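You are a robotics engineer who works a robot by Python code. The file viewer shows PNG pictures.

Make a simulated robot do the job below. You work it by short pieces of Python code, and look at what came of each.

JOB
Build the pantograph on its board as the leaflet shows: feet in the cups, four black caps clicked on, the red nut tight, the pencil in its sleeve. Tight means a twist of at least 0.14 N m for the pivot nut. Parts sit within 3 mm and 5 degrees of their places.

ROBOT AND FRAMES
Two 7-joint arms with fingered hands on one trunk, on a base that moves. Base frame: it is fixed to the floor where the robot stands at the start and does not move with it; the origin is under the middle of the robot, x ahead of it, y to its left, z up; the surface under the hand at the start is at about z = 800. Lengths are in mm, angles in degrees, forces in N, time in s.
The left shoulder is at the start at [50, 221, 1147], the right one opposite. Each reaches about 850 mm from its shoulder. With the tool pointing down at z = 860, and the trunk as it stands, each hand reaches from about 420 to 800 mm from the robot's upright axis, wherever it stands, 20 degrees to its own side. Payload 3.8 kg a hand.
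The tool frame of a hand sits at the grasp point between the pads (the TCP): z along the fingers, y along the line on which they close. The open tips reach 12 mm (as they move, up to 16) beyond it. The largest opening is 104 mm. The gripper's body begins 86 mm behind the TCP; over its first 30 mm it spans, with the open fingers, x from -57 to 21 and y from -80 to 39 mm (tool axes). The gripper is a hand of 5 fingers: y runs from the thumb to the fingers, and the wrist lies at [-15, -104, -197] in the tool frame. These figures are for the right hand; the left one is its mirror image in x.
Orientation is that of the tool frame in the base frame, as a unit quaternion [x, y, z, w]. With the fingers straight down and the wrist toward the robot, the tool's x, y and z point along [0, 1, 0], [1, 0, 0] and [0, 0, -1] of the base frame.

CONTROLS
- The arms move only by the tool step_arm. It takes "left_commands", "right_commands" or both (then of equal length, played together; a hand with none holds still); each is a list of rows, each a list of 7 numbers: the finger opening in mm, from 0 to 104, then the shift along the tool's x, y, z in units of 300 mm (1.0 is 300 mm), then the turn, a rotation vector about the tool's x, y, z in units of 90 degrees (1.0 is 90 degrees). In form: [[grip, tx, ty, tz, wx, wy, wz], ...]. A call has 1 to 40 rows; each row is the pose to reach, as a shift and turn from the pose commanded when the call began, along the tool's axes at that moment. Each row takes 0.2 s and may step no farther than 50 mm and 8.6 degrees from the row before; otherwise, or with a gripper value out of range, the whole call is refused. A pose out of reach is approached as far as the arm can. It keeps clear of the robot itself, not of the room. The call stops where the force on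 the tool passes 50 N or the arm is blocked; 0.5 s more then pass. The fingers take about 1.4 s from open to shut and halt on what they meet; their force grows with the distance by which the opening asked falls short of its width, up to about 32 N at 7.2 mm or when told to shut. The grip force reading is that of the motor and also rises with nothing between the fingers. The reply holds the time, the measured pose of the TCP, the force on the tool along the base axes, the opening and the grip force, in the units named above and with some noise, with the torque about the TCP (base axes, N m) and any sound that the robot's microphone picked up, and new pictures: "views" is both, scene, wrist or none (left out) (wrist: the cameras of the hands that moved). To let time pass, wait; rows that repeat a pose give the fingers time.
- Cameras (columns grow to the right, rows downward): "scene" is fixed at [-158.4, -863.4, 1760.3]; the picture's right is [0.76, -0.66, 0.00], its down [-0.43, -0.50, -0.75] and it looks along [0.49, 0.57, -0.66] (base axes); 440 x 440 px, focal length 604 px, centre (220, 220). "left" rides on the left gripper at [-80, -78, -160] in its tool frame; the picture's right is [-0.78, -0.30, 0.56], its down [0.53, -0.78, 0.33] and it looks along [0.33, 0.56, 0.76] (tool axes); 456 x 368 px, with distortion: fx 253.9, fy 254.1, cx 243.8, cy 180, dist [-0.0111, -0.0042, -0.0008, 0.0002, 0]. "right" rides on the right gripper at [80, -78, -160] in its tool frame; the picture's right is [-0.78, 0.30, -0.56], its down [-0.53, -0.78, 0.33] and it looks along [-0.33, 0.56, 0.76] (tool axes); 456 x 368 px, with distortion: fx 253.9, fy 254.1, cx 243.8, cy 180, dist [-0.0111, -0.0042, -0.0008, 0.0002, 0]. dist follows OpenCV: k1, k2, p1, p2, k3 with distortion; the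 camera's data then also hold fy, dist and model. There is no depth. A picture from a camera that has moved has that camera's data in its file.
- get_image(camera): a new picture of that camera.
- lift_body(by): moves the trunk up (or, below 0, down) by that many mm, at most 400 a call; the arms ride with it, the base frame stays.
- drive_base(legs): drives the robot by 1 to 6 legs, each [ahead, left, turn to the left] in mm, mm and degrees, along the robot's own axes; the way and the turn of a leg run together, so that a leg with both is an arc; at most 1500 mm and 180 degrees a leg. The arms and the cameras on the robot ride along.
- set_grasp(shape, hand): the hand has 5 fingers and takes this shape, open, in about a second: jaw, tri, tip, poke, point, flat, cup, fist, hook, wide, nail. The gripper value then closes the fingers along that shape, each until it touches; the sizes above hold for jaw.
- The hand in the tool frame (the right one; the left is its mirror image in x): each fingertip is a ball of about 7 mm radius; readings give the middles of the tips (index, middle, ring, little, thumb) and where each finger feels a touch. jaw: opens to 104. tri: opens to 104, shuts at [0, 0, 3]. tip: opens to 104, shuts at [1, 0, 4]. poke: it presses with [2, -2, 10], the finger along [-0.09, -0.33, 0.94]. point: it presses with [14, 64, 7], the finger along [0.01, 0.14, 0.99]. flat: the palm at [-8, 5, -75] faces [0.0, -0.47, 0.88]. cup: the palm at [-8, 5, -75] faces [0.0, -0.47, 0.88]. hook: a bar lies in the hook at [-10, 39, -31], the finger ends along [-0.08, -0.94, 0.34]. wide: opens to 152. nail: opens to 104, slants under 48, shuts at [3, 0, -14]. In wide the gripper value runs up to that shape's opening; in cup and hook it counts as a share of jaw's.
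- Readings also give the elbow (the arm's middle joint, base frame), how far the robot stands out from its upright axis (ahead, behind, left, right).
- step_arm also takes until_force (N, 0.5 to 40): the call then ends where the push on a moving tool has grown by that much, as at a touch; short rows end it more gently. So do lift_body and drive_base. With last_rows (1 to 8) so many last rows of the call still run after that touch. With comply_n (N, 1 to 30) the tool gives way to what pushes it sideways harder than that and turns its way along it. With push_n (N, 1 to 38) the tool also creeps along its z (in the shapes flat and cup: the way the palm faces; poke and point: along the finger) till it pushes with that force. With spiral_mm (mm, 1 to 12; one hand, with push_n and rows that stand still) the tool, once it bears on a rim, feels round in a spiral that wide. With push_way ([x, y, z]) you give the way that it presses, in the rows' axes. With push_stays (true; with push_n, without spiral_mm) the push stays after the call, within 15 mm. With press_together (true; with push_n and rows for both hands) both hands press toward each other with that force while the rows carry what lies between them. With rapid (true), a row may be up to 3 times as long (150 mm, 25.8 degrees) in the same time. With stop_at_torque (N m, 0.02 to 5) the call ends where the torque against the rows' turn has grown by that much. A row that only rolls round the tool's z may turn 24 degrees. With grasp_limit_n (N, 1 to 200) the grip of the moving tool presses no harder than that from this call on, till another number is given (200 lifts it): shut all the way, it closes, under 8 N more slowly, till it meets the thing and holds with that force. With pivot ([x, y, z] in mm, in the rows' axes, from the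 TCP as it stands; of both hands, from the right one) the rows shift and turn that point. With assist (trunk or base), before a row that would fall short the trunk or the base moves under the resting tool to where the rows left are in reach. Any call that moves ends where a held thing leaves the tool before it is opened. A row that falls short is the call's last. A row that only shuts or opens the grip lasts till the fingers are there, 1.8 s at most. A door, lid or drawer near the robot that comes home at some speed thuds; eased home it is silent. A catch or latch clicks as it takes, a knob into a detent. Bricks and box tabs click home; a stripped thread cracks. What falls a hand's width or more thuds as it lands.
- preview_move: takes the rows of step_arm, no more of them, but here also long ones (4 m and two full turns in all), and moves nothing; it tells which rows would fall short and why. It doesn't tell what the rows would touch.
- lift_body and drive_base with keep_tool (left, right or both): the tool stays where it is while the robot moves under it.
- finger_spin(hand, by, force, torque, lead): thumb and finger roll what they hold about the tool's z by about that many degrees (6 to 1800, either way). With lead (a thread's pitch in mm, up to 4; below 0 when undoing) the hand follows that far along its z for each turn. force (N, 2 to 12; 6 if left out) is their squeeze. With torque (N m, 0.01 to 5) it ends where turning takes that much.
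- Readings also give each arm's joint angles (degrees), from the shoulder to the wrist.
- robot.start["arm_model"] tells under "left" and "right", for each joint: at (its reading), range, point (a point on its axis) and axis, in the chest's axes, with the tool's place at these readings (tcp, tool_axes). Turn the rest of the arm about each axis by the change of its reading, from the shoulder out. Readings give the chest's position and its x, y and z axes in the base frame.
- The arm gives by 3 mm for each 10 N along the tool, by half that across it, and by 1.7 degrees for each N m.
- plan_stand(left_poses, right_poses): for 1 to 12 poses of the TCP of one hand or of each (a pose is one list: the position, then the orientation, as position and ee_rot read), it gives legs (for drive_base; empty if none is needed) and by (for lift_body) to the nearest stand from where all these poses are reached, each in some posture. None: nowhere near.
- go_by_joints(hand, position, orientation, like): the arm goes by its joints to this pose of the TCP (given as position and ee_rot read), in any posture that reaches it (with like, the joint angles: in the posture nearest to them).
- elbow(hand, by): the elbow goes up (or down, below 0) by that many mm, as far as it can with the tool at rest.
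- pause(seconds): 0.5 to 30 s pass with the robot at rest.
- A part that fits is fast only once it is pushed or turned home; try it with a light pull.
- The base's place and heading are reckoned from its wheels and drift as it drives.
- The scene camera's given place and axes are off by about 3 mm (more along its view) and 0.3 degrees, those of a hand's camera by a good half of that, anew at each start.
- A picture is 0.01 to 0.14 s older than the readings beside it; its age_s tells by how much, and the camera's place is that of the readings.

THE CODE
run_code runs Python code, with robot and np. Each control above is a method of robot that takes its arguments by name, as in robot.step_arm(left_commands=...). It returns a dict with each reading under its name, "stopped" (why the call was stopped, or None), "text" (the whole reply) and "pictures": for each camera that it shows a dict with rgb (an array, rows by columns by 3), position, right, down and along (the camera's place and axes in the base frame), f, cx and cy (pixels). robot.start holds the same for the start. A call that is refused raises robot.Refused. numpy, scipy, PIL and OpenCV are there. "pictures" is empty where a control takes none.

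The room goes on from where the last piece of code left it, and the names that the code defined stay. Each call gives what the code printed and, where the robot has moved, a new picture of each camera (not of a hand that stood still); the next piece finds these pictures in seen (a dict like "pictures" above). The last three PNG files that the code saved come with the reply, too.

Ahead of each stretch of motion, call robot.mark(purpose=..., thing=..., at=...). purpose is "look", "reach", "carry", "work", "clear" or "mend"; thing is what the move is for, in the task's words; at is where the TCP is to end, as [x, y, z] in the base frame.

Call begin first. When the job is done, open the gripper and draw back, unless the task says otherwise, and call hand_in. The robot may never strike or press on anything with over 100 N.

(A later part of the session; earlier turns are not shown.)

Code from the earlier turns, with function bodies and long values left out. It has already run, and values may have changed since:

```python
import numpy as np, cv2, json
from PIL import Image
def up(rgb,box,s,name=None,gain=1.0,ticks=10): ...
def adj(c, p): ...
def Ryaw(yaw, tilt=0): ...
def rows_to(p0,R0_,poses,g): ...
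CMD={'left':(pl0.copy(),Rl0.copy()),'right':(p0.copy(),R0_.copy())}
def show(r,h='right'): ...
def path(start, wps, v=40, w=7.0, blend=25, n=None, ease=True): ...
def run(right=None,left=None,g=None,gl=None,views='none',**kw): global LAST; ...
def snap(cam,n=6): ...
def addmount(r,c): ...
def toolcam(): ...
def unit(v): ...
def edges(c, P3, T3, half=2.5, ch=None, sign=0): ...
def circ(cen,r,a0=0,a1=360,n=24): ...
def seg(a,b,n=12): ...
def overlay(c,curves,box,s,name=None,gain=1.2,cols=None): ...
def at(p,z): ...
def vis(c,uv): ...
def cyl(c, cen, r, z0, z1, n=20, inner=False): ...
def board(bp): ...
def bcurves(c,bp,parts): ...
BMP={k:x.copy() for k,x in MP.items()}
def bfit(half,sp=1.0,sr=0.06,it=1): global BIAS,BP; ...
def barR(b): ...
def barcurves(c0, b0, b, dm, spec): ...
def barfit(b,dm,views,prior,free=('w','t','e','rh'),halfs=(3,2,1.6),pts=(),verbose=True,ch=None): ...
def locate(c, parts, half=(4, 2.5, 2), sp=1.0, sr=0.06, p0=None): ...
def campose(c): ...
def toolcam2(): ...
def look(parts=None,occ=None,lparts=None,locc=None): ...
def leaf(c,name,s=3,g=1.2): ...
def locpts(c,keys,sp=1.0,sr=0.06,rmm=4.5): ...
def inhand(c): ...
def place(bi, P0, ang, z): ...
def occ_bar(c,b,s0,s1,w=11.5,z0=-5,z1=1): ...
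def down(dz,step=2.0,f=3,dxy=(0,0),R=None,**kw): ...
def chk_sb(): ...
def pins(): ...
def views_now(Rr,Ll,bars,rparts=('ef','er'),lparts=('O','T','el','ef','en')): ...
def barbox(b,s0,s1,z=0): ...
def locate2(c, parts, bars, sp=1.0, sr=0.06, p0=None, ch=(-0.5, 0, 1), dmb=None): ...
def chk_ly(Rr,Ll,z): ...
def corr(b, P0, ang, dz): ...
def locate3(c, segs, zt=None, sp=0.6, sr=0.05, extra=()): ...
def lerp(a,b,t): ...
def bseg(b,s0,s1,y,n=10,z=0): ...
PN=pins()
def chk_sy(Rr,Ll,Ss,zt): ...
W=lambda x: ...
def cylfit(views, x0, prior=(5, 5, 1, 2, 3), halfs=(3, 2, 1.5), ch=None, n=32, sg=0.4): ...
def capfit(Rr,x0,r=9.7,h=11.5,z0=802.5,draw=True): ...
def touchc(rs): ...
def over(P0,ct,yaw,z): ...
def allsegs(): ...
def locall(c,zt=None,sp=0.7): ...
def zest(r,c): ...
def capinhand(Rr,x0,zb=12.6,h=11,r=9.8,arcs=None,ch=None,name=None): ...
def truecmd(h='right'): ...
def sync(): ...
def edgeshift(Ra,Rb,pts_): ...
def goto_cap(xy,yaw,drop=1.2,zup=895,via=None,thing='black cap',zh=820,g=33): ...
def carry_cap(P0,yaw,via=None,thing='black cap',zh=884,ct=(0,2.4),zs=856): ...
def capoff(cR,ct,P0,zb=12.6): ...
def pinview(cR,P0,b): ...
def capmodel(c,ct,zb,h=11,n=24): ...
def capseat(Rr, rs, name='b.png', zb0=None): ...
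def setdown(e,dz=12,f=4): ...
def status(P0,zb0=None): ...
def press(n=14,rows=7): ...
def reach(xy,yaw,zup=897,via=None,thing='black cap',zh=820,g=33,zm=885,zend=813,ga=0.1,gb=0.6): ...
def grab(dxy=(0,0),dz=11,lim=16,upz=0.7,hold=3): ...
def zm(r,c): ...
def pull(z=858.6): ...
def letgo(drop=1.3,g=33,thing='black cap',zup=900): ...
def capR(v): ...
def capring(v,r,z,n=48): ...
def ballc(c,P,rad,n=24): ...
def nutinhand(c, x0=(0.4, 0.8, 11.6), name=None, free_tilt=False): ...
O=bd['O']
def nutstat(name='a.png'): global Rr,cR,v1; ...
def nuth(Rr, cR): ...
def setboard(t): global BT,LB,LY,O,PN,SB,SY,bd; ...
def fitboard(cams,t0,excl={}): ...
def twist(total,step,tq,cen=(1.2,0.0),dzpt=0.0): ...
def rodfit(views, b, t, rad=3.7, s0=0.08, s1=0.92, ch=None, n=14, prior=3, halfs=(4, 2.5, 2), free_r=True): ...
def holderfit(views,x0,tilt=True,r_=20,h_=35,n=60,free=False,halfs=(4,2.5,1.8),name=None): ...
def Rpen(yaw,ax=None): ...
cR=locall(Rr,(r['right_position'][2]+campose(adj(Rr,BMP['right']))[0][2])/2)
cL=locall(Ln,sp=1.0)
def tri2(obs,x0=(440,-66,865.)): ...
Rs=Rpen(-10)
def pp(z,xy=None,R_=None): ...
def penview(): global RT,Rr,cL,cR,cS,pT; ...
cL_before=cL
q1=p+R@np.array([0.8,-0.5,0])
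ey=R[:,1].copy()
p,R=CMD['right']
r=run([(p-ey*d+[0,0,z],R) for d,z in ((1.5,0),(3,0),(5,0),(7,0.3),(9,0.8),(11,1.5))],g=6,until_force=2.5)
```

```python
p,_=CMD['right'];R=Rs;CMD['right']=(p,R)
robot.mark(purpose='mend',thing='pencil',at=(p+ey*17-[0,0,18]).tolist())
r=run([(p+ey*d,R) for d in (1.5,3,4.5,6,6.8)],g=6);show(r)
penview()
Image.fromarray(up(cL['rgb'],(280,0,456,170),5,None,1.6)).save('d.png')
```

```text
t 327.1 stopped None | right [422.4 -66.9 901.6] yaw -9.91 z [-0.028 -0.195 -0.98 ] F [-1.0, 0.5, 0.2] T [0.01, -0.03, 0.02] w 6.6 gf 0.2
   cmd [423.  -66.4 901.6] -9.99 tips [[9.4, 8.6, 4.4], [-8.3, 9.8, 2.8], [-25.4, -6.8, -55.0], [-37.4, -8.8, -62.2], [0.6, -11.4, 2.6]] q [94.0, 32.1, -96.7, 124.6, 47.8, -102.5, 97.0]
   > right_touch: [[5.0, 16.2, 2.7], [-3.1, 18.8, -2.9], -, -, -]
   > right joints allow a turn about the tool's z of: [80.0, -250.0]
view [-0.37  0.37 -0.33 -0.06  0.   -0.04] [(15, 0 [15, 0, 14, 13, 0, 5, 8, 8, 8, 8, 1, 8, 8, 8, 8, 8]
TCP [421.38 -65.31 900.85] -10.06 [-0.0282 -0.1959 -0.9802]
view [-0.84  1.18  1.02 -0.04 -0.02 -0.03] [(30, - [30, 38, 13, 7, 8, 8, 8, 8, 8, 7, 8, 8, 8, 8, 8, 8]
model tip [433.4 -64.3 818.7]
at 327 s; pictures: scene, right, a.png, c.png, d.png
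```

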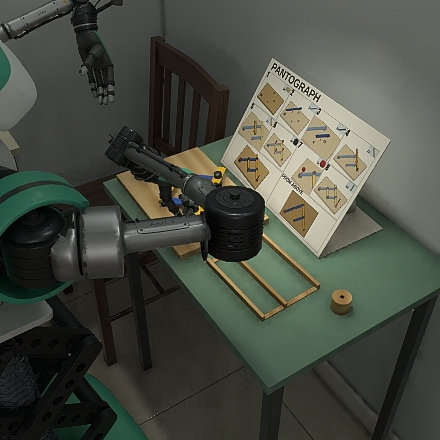

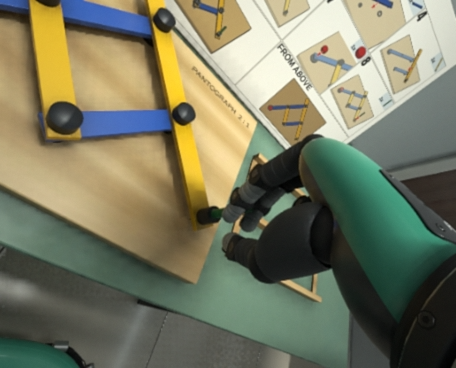

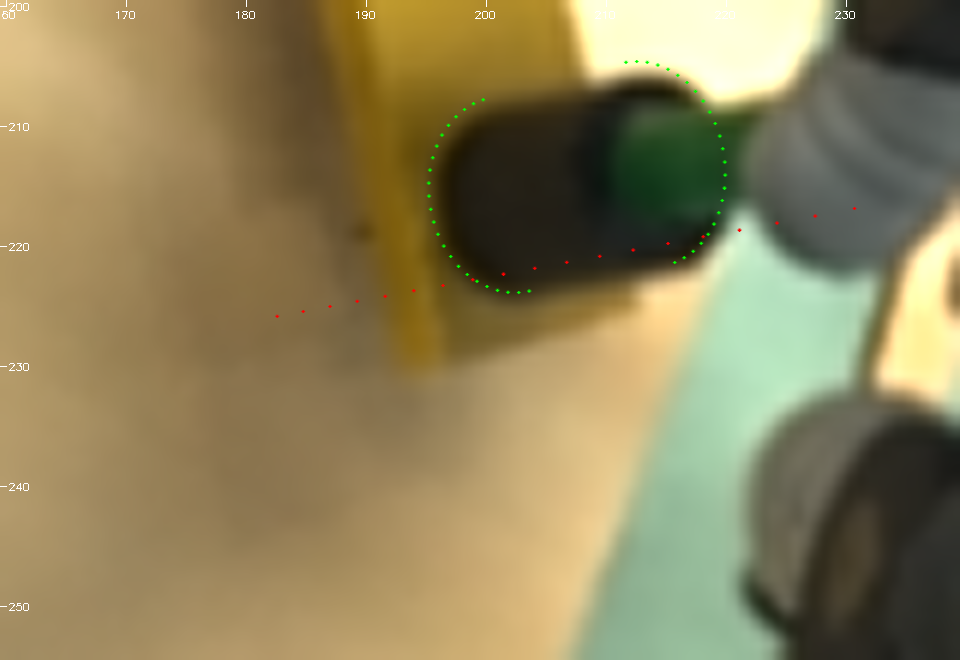

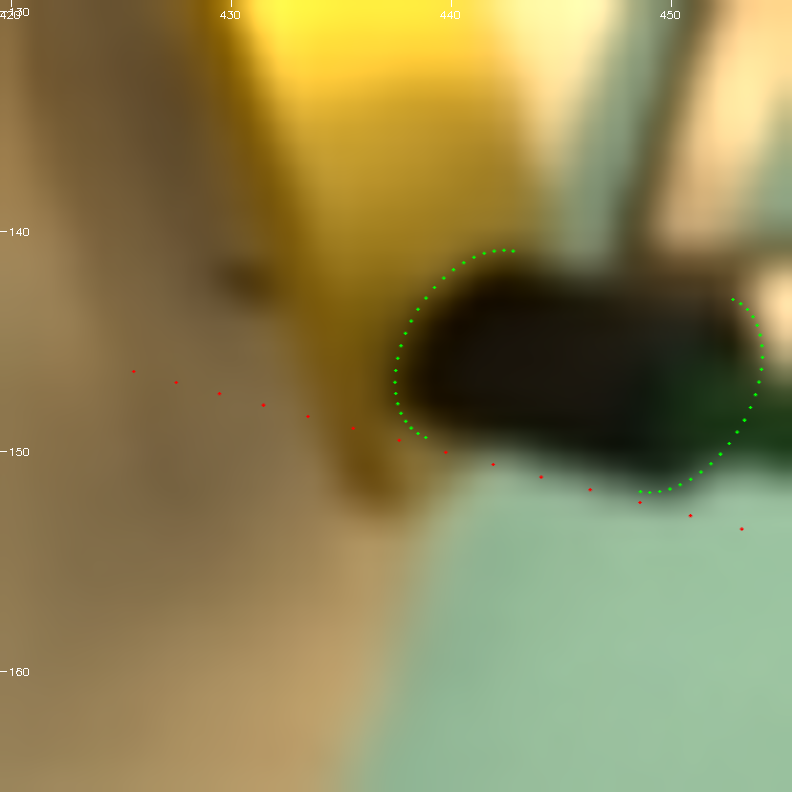

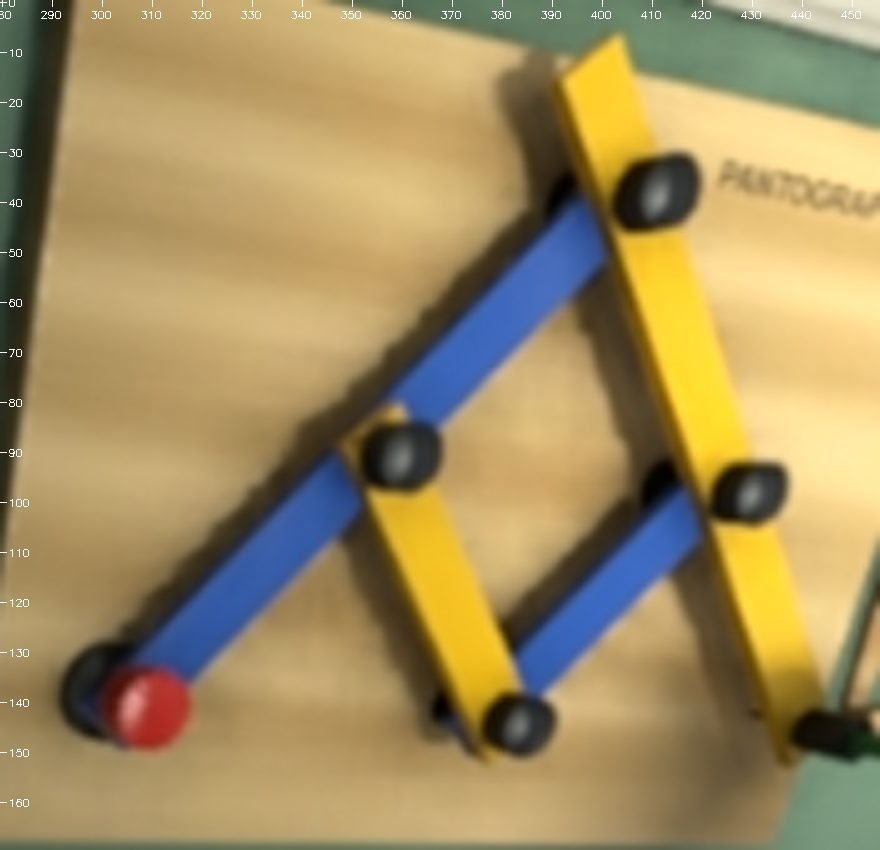

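```python
p,R=CMD['right'];pS=p.copy()
st=[(0,1.5),(0,3),(0.5,4.5),(1.1,6),(1.8,7.5),(2.5,9),(3.2,10.5)]
r=run([(p+ey*d-[0,0,z],R) for d,z in st],g=6,until_force=5.5);show(r)
if r['stopped']: CMD['right']=(np.array(r['right_position']),R);sync()
penview()
Image.fromarray(up(cL['rgb'],(280,0,456,170),5,None,1.6)).save('d.png')
```

```text
t 329.1 stopped None | right [426.  -66.9 890.4] yaw -9.92 z [-0.03  -0.197 -0.98 ] F [-0.2, -0.1, 1.3] T [0.04, -0.04, 0.0] w 6.7 gf 0.1
   cmd [426.2 -66.9 891.1] -9.99 tips [[7.8, 9.7, 4.1], [-9.0, 9.9, 3.9], [-25.4, -6.8, -55.0], [-37.4, -8.8, -62.2], [0.6, -11.4, 2.6]] q [93.1, 32.1, -97.7, 123.6, 46.4, -101.4, 96.9]
   > right_touch: [[5.3, 15.9, 8.2], [-5.6, 17.7, -3.0], -, -, -]
   > right joints allow a turn about the tool's z of: [80.0, -250.0]
view [-1.12 -0.8   0.12 -0.02  0.   -0.03] [(16, 0 [16, 1, 14, 11, 0, 2, 8, 7, 8, 8, 0, 8, 8, 8, 8, 8]
TCP [424.97 -66.11 890.56] -9.94 [-0.0291 -0.1981 -0.9798]
view [-0.89  1.15  1.12 -0.03 -0.02 -0.03] [(30, - [30, 38, 13, 7, 8, 8, 8, 8, 8, 7, 8, 8, 8, 8, 8, 8]
model tip [436.9 -65.3 808.4]
at 329 s; pictures: scene, right, a.png, c.png, d.png
```

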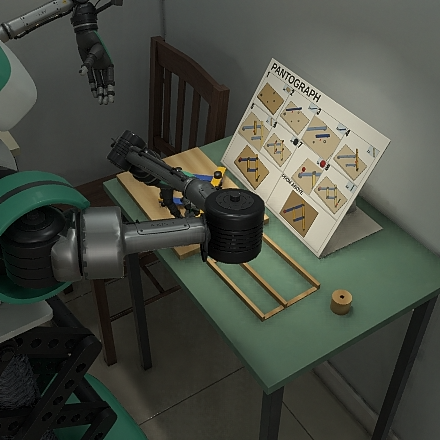

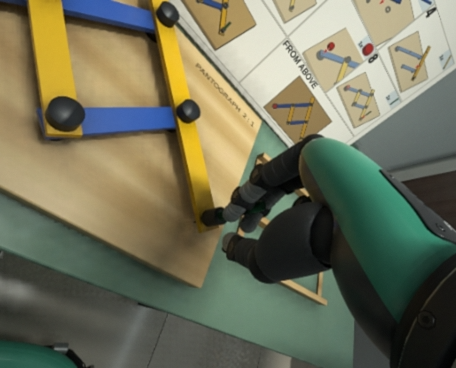

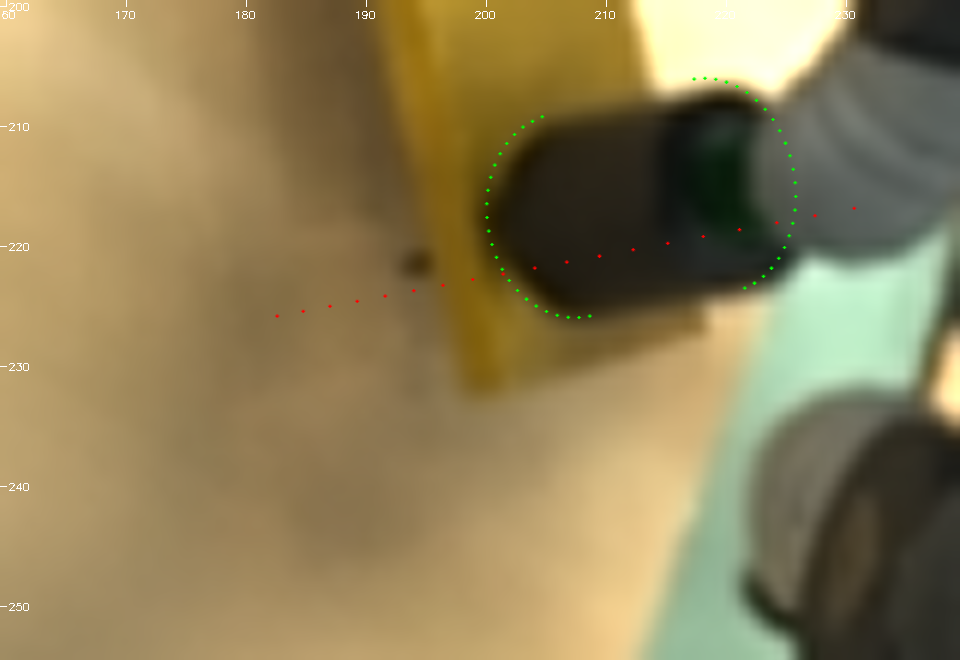

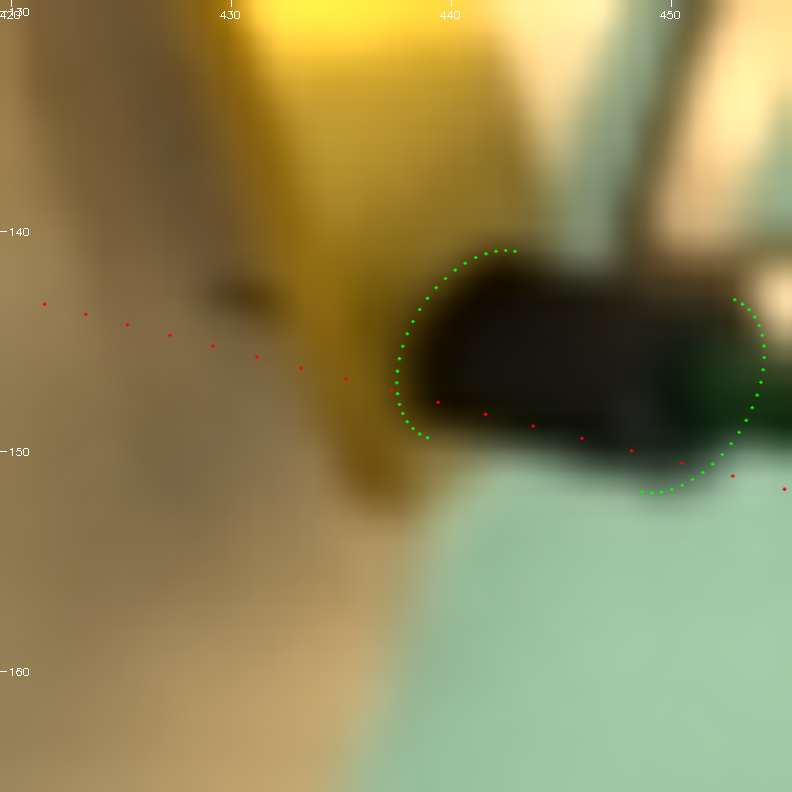

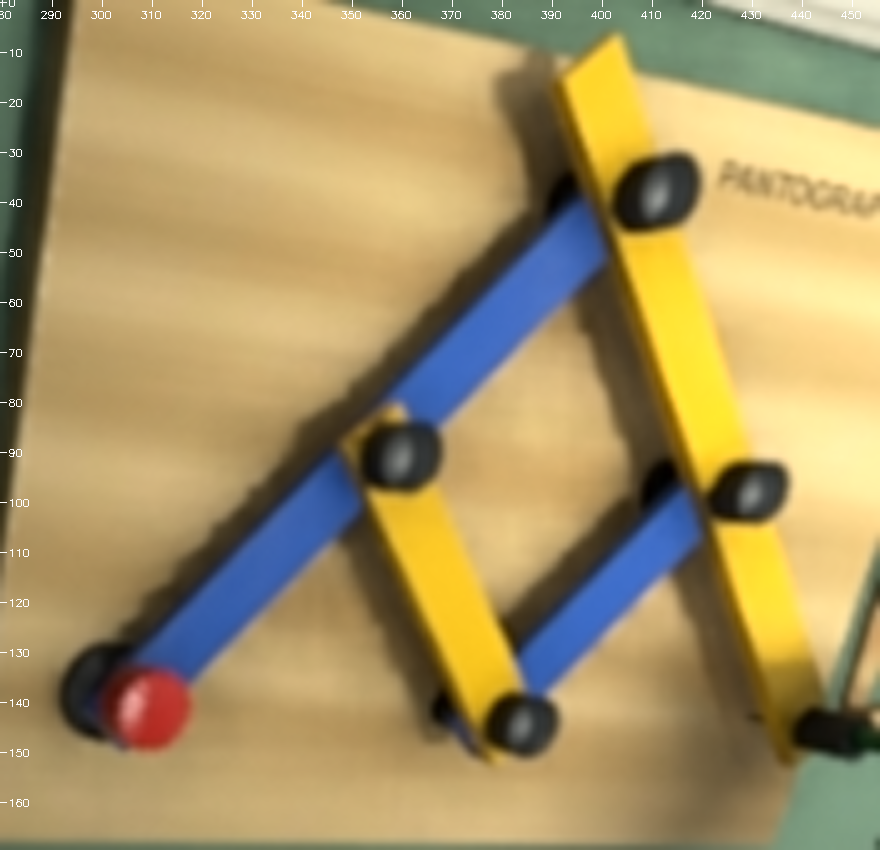

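```python
p,R=CMD['right']
st=[(1.0*k+0.02*k*k,0.95*k) for k in range(1,11)]
r=run([(p+ey*d-[0,0,z],R) for d,z in st],g=6,until_force=4.5);show(r)
if r['stopped']: CMD['right']=(np.array(r['right_position']),R);sync()
penview()
Image.fromarray(up(cL['rgb'],(280,0,456,170),5,None,1.6)).save('d.png')
up(cR['rgb'],(185,190,275,265),11,'a.png',gain=2.0)
```

```text
t 331.9 stopped stopped in row 10 (right hand): the force on the tool changed by as much as was asked; the commanded pose now lies on the row's line, as far along as the tool got | right [435.9 -69.4 883. ] yaw -10.07 z [-0.029 -0.195 -0.98 ] F [-0.5, -0.7, 0.5] T [-0.01, 0.0, -0.01] w 6.6 gf 0.1
   cmd [435.9 -69.4 883. ] -10.07 tips [[9.4, 13.4, 5.1], [-8.2, 10.0, 3.8], [-25.4, -6.8, -55.0], [-37.4, -8.8, -62.2], [0.6, -11.4, 2.6]] q [92.4, 32.1, -98.1, 121.8, 45.2, -100.0, 95.9]
   > right joints allow a turn about the tool's z of: [80.0, -250.0]
   > stopped in row 10 (right hand): the force on the tool changed by as much as was asked; the commanded pose now lies on the row's line, as far along as the tool got
commanded [435.3  -68.89 883.63] [0.34 0.43 0.19]
view [-1.6  -0.5  -0.33 -0.03 -0.02 -0.01] [(14, 0 [14, 14, 10, 0, 2, 8, 7, 8, 8, 0, 8, 8, 8, 8, 8]
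TCP [434.65 -67.96 883.41] -10.03 [-0.0307 -0.1967 -0.98  ]
view [-0.81  1.18  0.81 -0.03 -0.01 -0.03] [(30, - [30, 38, 13, 7, 8, 8, 8, 8, 8, 7, 8, 8, 8, 8, 8, 8]
model tip [446.4 -67.  801.2]
at 332 s; pictures: scene, right, c.png, d.png, a.png
```

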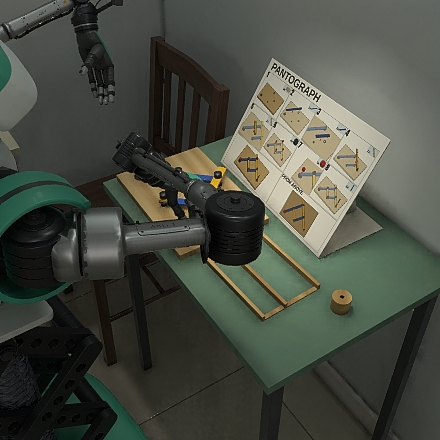

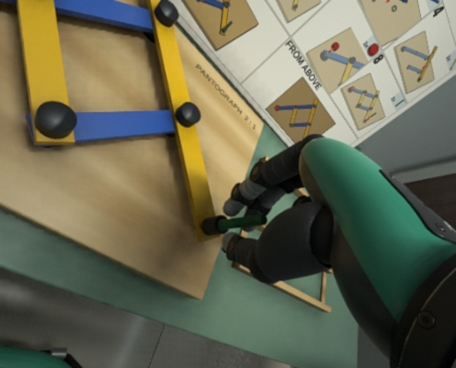

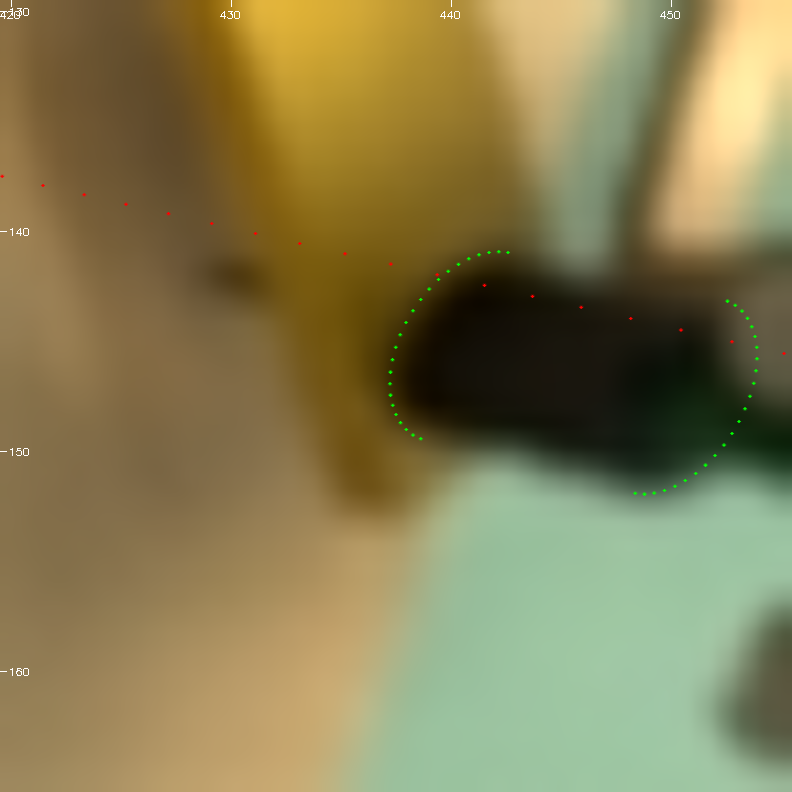

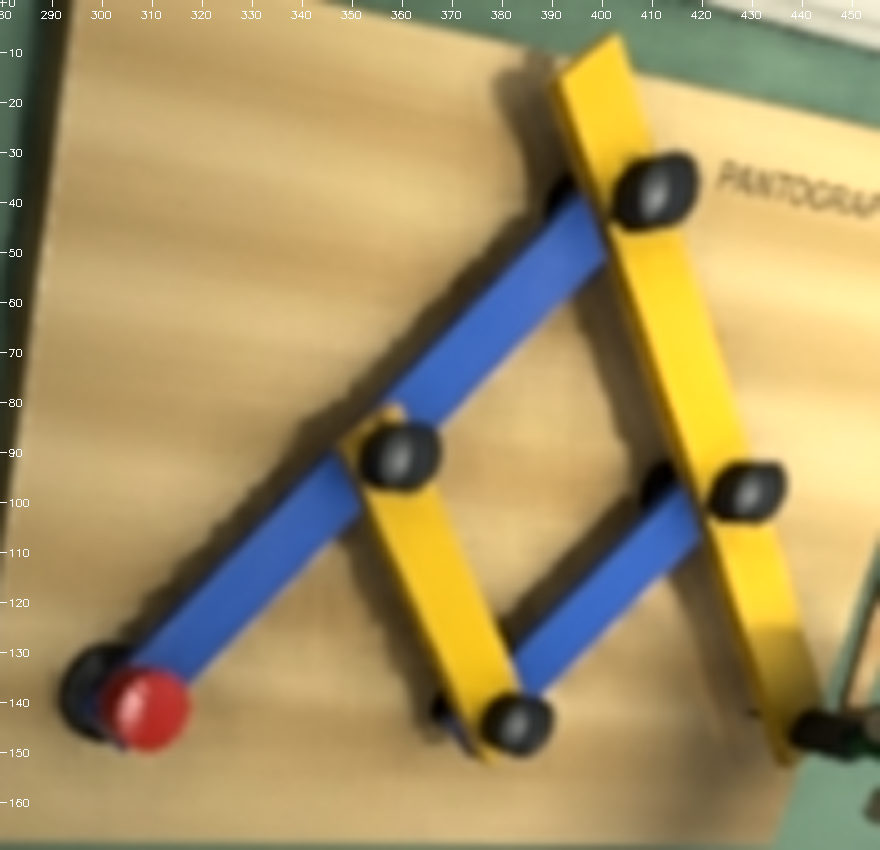

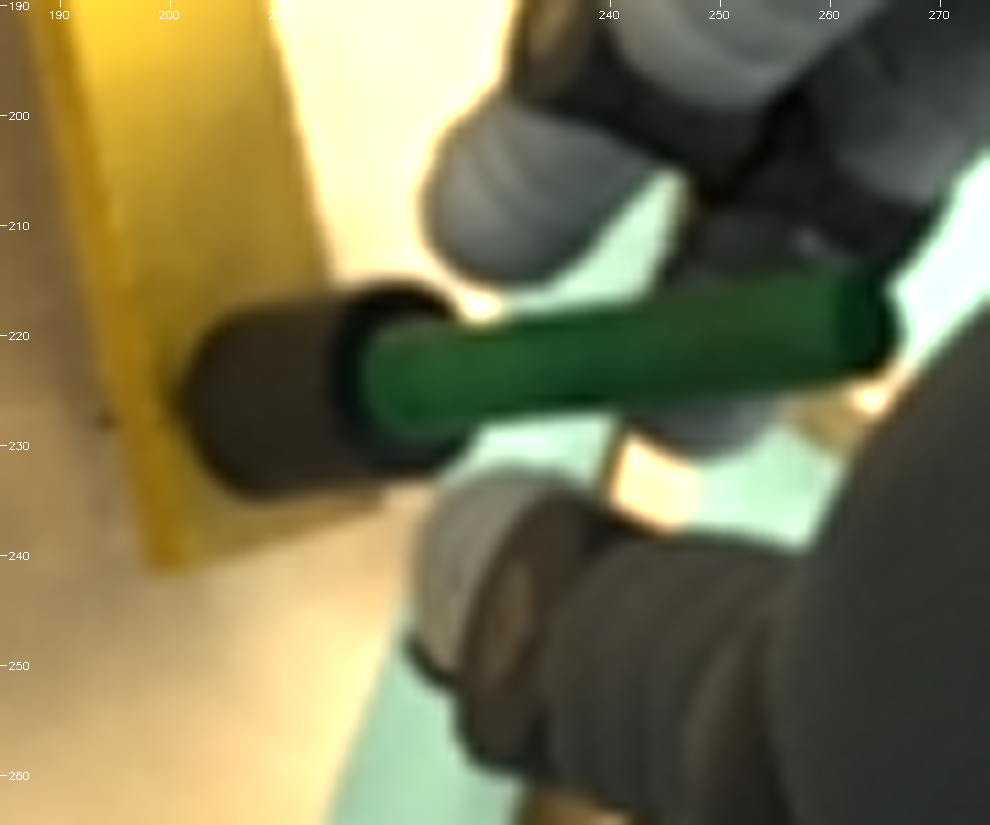

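```python
p,_=CMD['right'];R=Rs;CMD['right']=(p,R)
fin=np.array([440,-235,990.])
robot.mark(purpose='clear',thing='pencil',at=fin.tolist())
r=run([(p+[0,0,0.5],R),(p+[0,0,1.5],R)],g=[22,42]);show(r)
assert 'right_touch' not in r or all(not isinstance(t,(list,tuple)) for t in r['right_touch'])
p,R=CMD['right'];Rf=Ryaw(35)
ps=[(p+[0,0,z],R) for z in (5,14,27,43)]
ps+=path(ps[-1],[(p+[0,0,70],R),(fin,Rf)],v=26,w=6.5,blend=15)[0:]
pv=robot.preview_move(right_commands=rows_to(*CMD['right'],ps,60))['text'];print(len(ps),pv[:200]);assert 'fall short' not in pv
r=run(ps,g=60);show(r)
Rr=snap('right',12);addmount(r,Rr);cR=locall(Rr,(r['right_position'][2]+campose(adj(Rr,BMP['right']))[0][2])/2)
Sn=snap('scene',16);cS=adj(Sn,BMP['scene']);Ln=snap('left',12);cL=locall(Ln,sp=1.0)
up(Sn['rgb'],(110,130,290,280),6,'a.png',gain=1.3);up(Ln['rgb'],(270,0,456,180),5,'b.png',gain=1.6);up(Rr['rgb'],(0,0,330,300),3,'c.png',gain=1.3)
```

```text
t 333.2 stopped None | right [435.5 -67.7 884.7] yaw -10.08 z [-0.03  -0.196 -0.98 ] F [-0.4, -0.7, 0.1] T [-0.04, -0.02, -0.01] w 41.2 gf 0.0
   cmd [435.3 -68.9 885.1] -9.99 tips [[9.4, 27.8, 3.8], [-7.7, 28.4, 3.5], [-25.4, -6.8, -55.0], [-37.4, -8.8, -62.2], [0.5, -28.5, 2.9]] q [92.5, 32.2, -97.9, 121.9, 45.4, -100.1, 95.8]
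   > right joints allow a turn about the tool's z of: [80.0, -250.0]
15 every row is in reach
right fingertips at the last pose, as now bent (base frame): [[457.0, -211.0, 986.0], [467.0, -225.0, 986.0], [447.0, -259.0, 1045.0], [453.0, -270.0, 1052.0], [416.0, -251.0, 98
t 336.5 stopped None | right [ 440.8 -233.4  991.1] yaw 34.82 z [ 0.006 -0.001 -1.   ] F [-1.1, 0.4, 0.1] T [-0.01, 0.04, 0.0] w 58.2 gf 0.0
   cmd [ 440. -235.  990.] 35.00 tips [[8.7, 37.6, 4.2], [-7.5, 37.2, 4.2], [-25.4, -6.8, -55.0], [-36.4, -7.8, -61.1], [-0.1, -38.8, 2.4]] q [95.2, 84.7, -80.8, 127.9, 87.6, -58.5, 9.9]
   > right joints allow a turn about the tool's z of: [150.0, -180.0]
view [-0.52  0.15 -0.38 -0.04 -0.03 -0.  ] [(22, - [22, 25, 24, 1, 8, 8, 8, 8, 8, 2, 8, 8, 8, 8, 8]
TCP [ 440.37 -234.05  990.52] 34.84 [ 0.0067  0.0006 -1.    ]
view [-0.82  1.13  0.93 -0.04 -0.01 -0.03] [(30, - [30, 38, 13, 7, 8, 8, 8, 8, 8, 8, 8, 8, 8, 8, 8, 8]
at 336 s; pictures: scene, right, a.png, b.png, c.png
```

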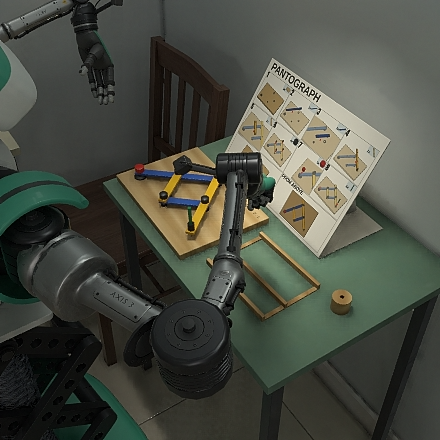

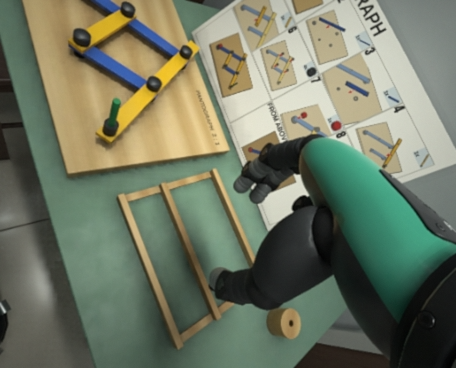

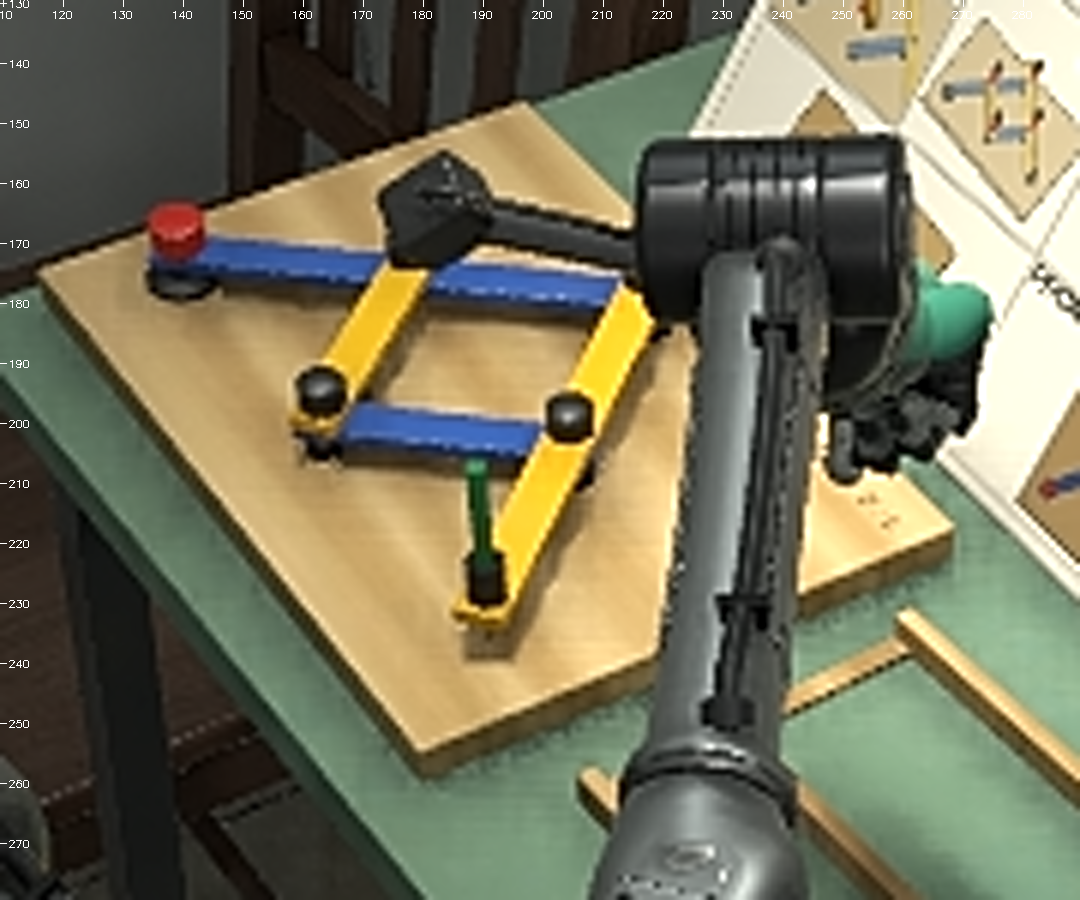

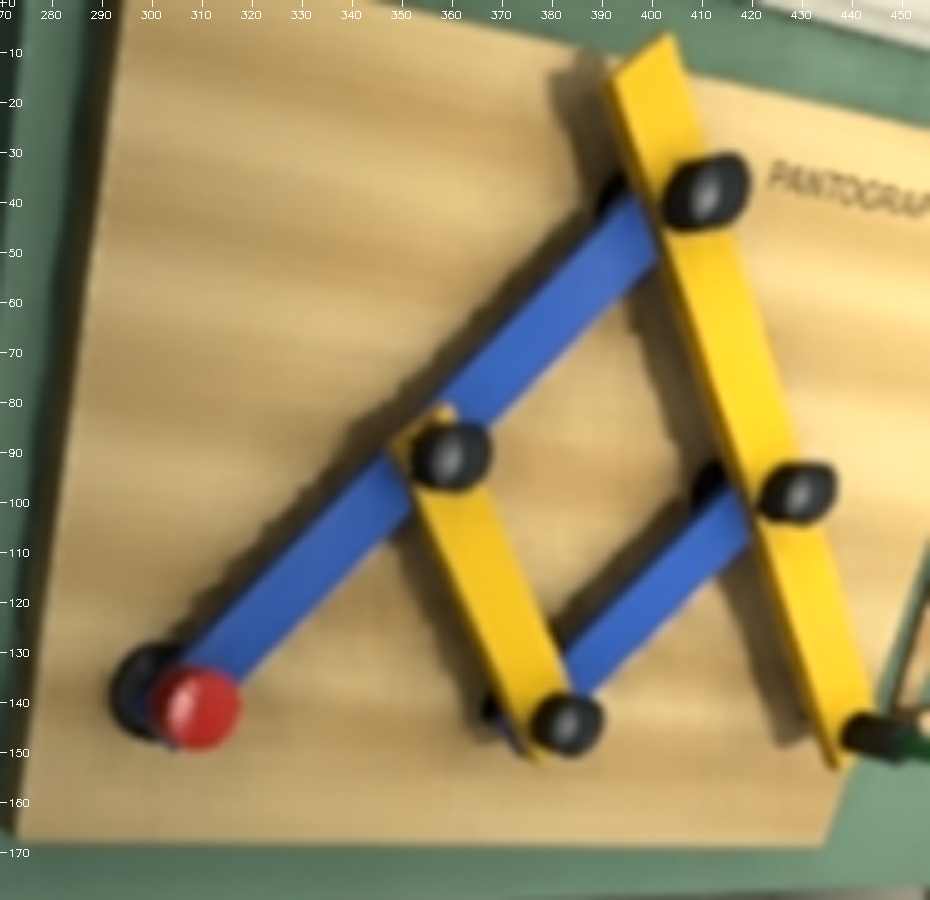

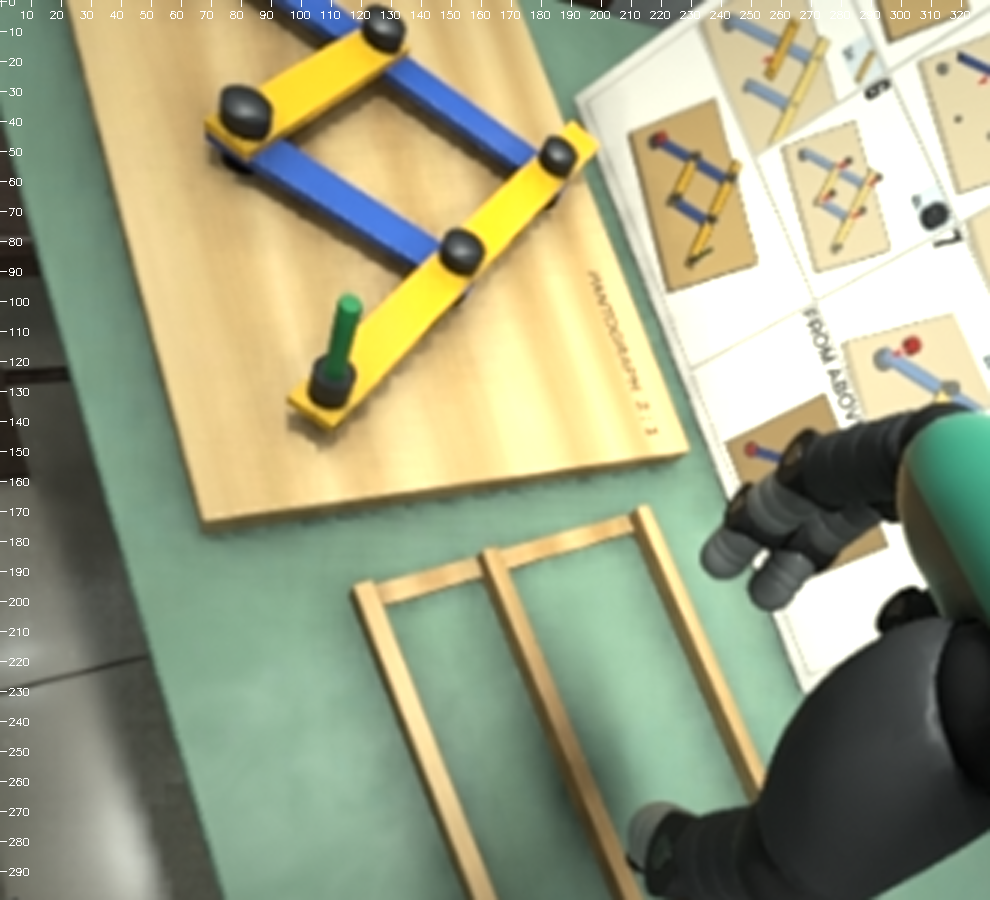

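```python
t=fitboard([adj(Ln,BMP['left']),cS],BT,{'scene':[[(170,150),(280,150),(280,215),(245,250),(240,290),(210,290),(215,178),(172,176)]]})
cL=locall(Ln,sp=1.0);cR=locall(Rr,990.6)
for k in 'ABCT':
    vs=[cL,cR]+([cS] if k in 'CT' else []);print(k,PN[k][:2].round(1),end=' ');x=cylfit(vs,[PN[k][0],PN[k][1],845.6,9.55,10.6],prior=(5,5,5,.01,.01))
xn=cylfit([cL,cS],[O[0],O[1],839.5,11.6,12],prior=(5,5,5,.05,.05),ch=(1,-1,0),n=48);print('O',O)
top=tri2([(cR,(116.2,100.0)),(cS,(188.7,207.2))],(440,-66,909.))
x,S=rodfit([cS,cR],np.array([440.8,-66.6,866]),np.array([top[0],top[1],top[2]]),s0=0.05,s1=0.85,free_r=False)
print('lean',np.degrees(np.arctan((x[2:4]-x[:2])/(top[2]-866))))
overlay(cR,[S[1],circ([x[2],x[3],top[2]],3.7)[0]],(85,85,145,150),14,'a.png',gain=1.4)
overlay(cS,[S[0],circ([x[2],x[3],top[2]],3.7)[0],np.array([[441.3,-66.7,820.3]])],(172,198,208,246),19,'b.png',gain=1.4)
a_=up(cL_before['rgb'],(280,0,456,170),3,None,1.6,0);b_=up(Ln['rgb'],(280,0,456,170),3,None,1.6,0)
Image.fromarray(np.c_[a_[...,0],b_[...,0]]).save('c.png') if False else Image.fromarray(np.concatenate([a_,b_],1)).save('c.png')
```

```text
left [(30, -0.2), (38, 0.2), (13, 0.6), (7, 0.2), (8, 0.0), (8, -0.1), (8, 0.0), (8, -0.2), (8, 0.7), (8, 0.9), (8, -0.7), (8, -0.8), (8, -0.8), (8, -0.7), (8, 0.3), (8, 0.5)]
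scene [(30, 0.8), (26, 0.4), (1, -0.8), (8, -0.6), (7, 0.6), 0, (8, 0.8), (7, 0.9), (2, -0.8), (8, -0.4), (8, -0.3), (8, -0.4), (8, -0.3), (7, 0.4), (7, -1.1), (8, -1.0)]
board shift [ 3.13  4.18 -1.46] O [483.16 190.6  820.29]
view [ 0.1  -0.09  0.81 -0.02 -0.01 -0.01] [(30, - [30, 38, 13, 7, 8, 8, 8, 8, 8, 8, 8, 8, 8, 8, 8, 8]
view [ 0.37  0.66  0.28 -0.06  0.01  0.03] [(22, - [22, 25, 24, 1, 8, 8, 8, 8, 8, 2, 8, 8, 8, 8, 8]
TCP [ 441.3  -235.01  990.4 ] 34.79 [ 0.0072  0.0004 -1.    ]
A [548.1 114.1] cyl [546.93 114.1  845.57   9.55  10.6 ] [(32, 0.1), (23, 0.09)]
B [612.1  37.4] cyl [611.08  37.85 845.55   9.55  10.6 ] [(32, 0.09), (32, 0.1)]
C [526.4 -14.3] cyl [526.27 -14.54 845.68   9.55  10.6 ] [(32, 0.2), (32, 0.1), (32, 0.3)]
T [462.3  62.2] cyl [462.34  61.93 845.56   9.55  10.6 ] [(32, 0.2), (32, 0.1), (32, 0.3)]
cyl [483.25 190.55 840.65  11.28  11.99] [(48, 0.11), (48, 0.2)]
O [483.15955559 190.59766211 820.28751442]
tri [439.45 -67.1  909.04] [-0.2  -0.07  0.51 -0.01]
rod [441.47 -67.18 439.93 -67.11   3.7 ] [(28, 0.51), (28, 0.2)]
lean [-2.05318482  0.09322447]
at 336 s; pictures: a.png, b.png, c.png
```

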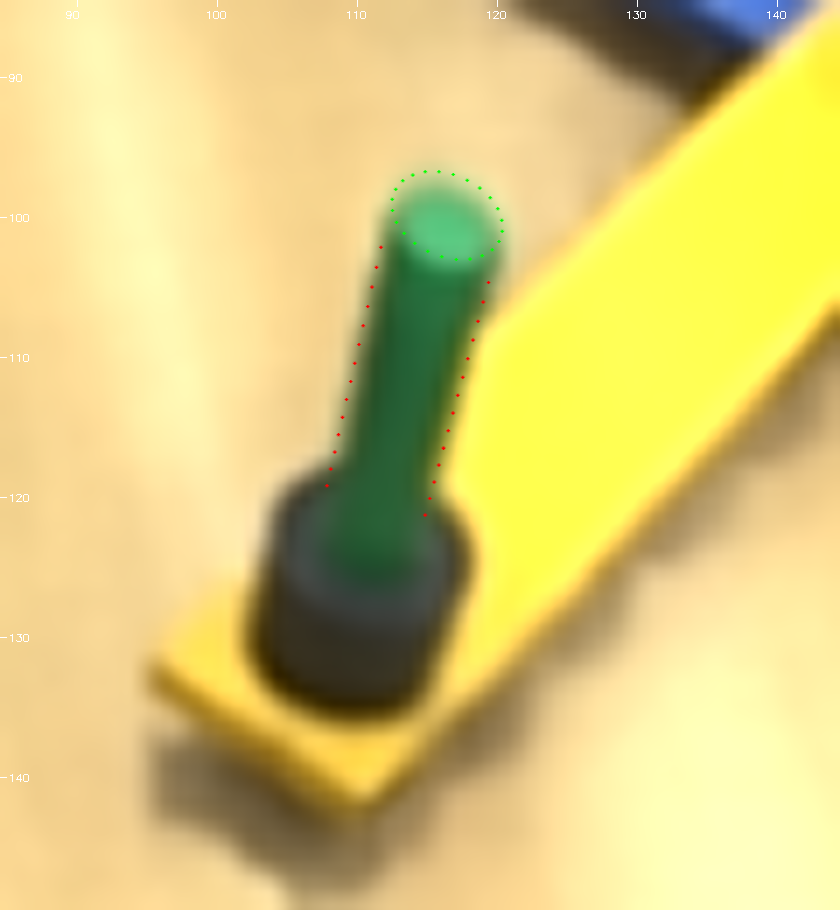

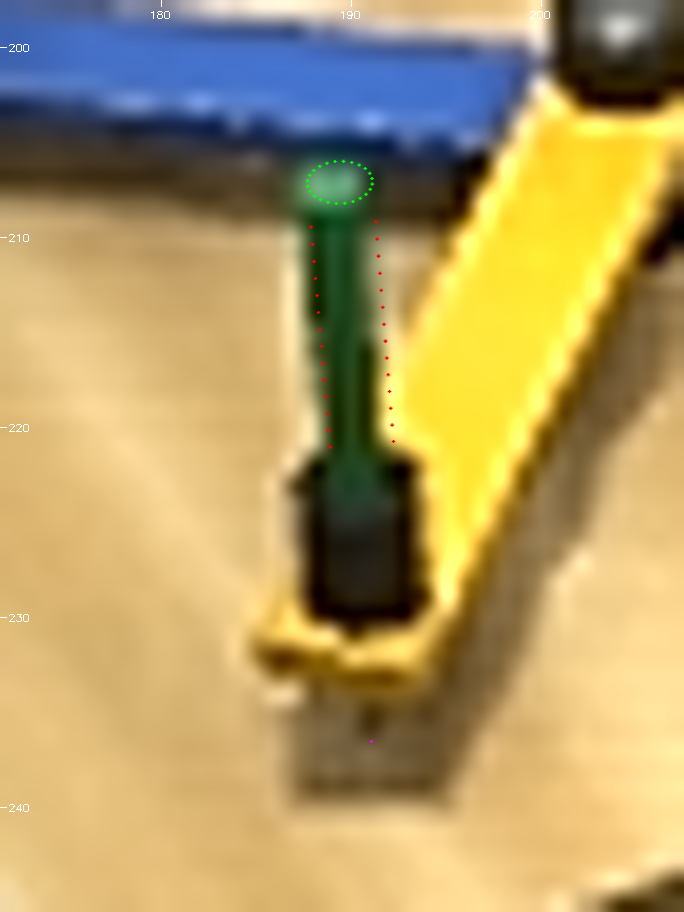

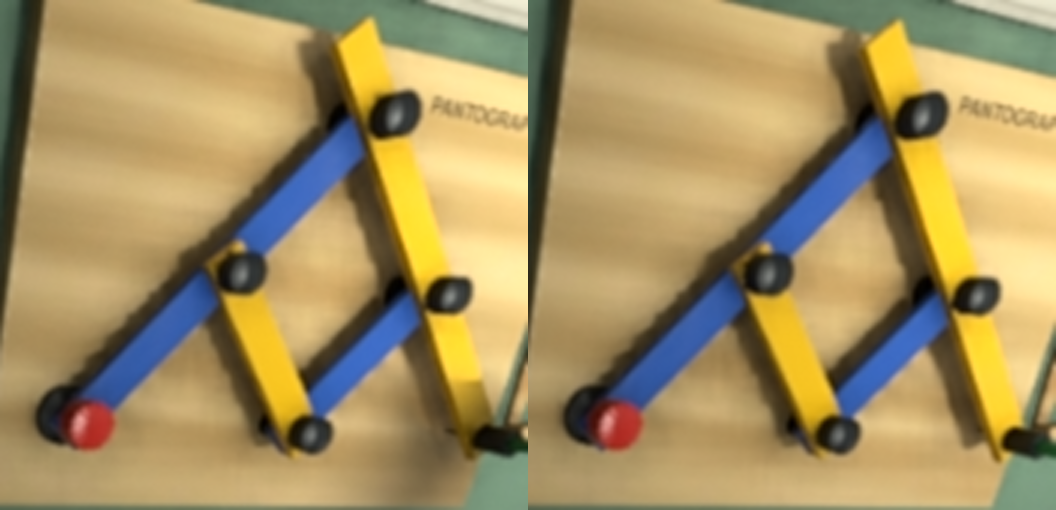

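Request:
hand_in()

```text
Handed in.
```

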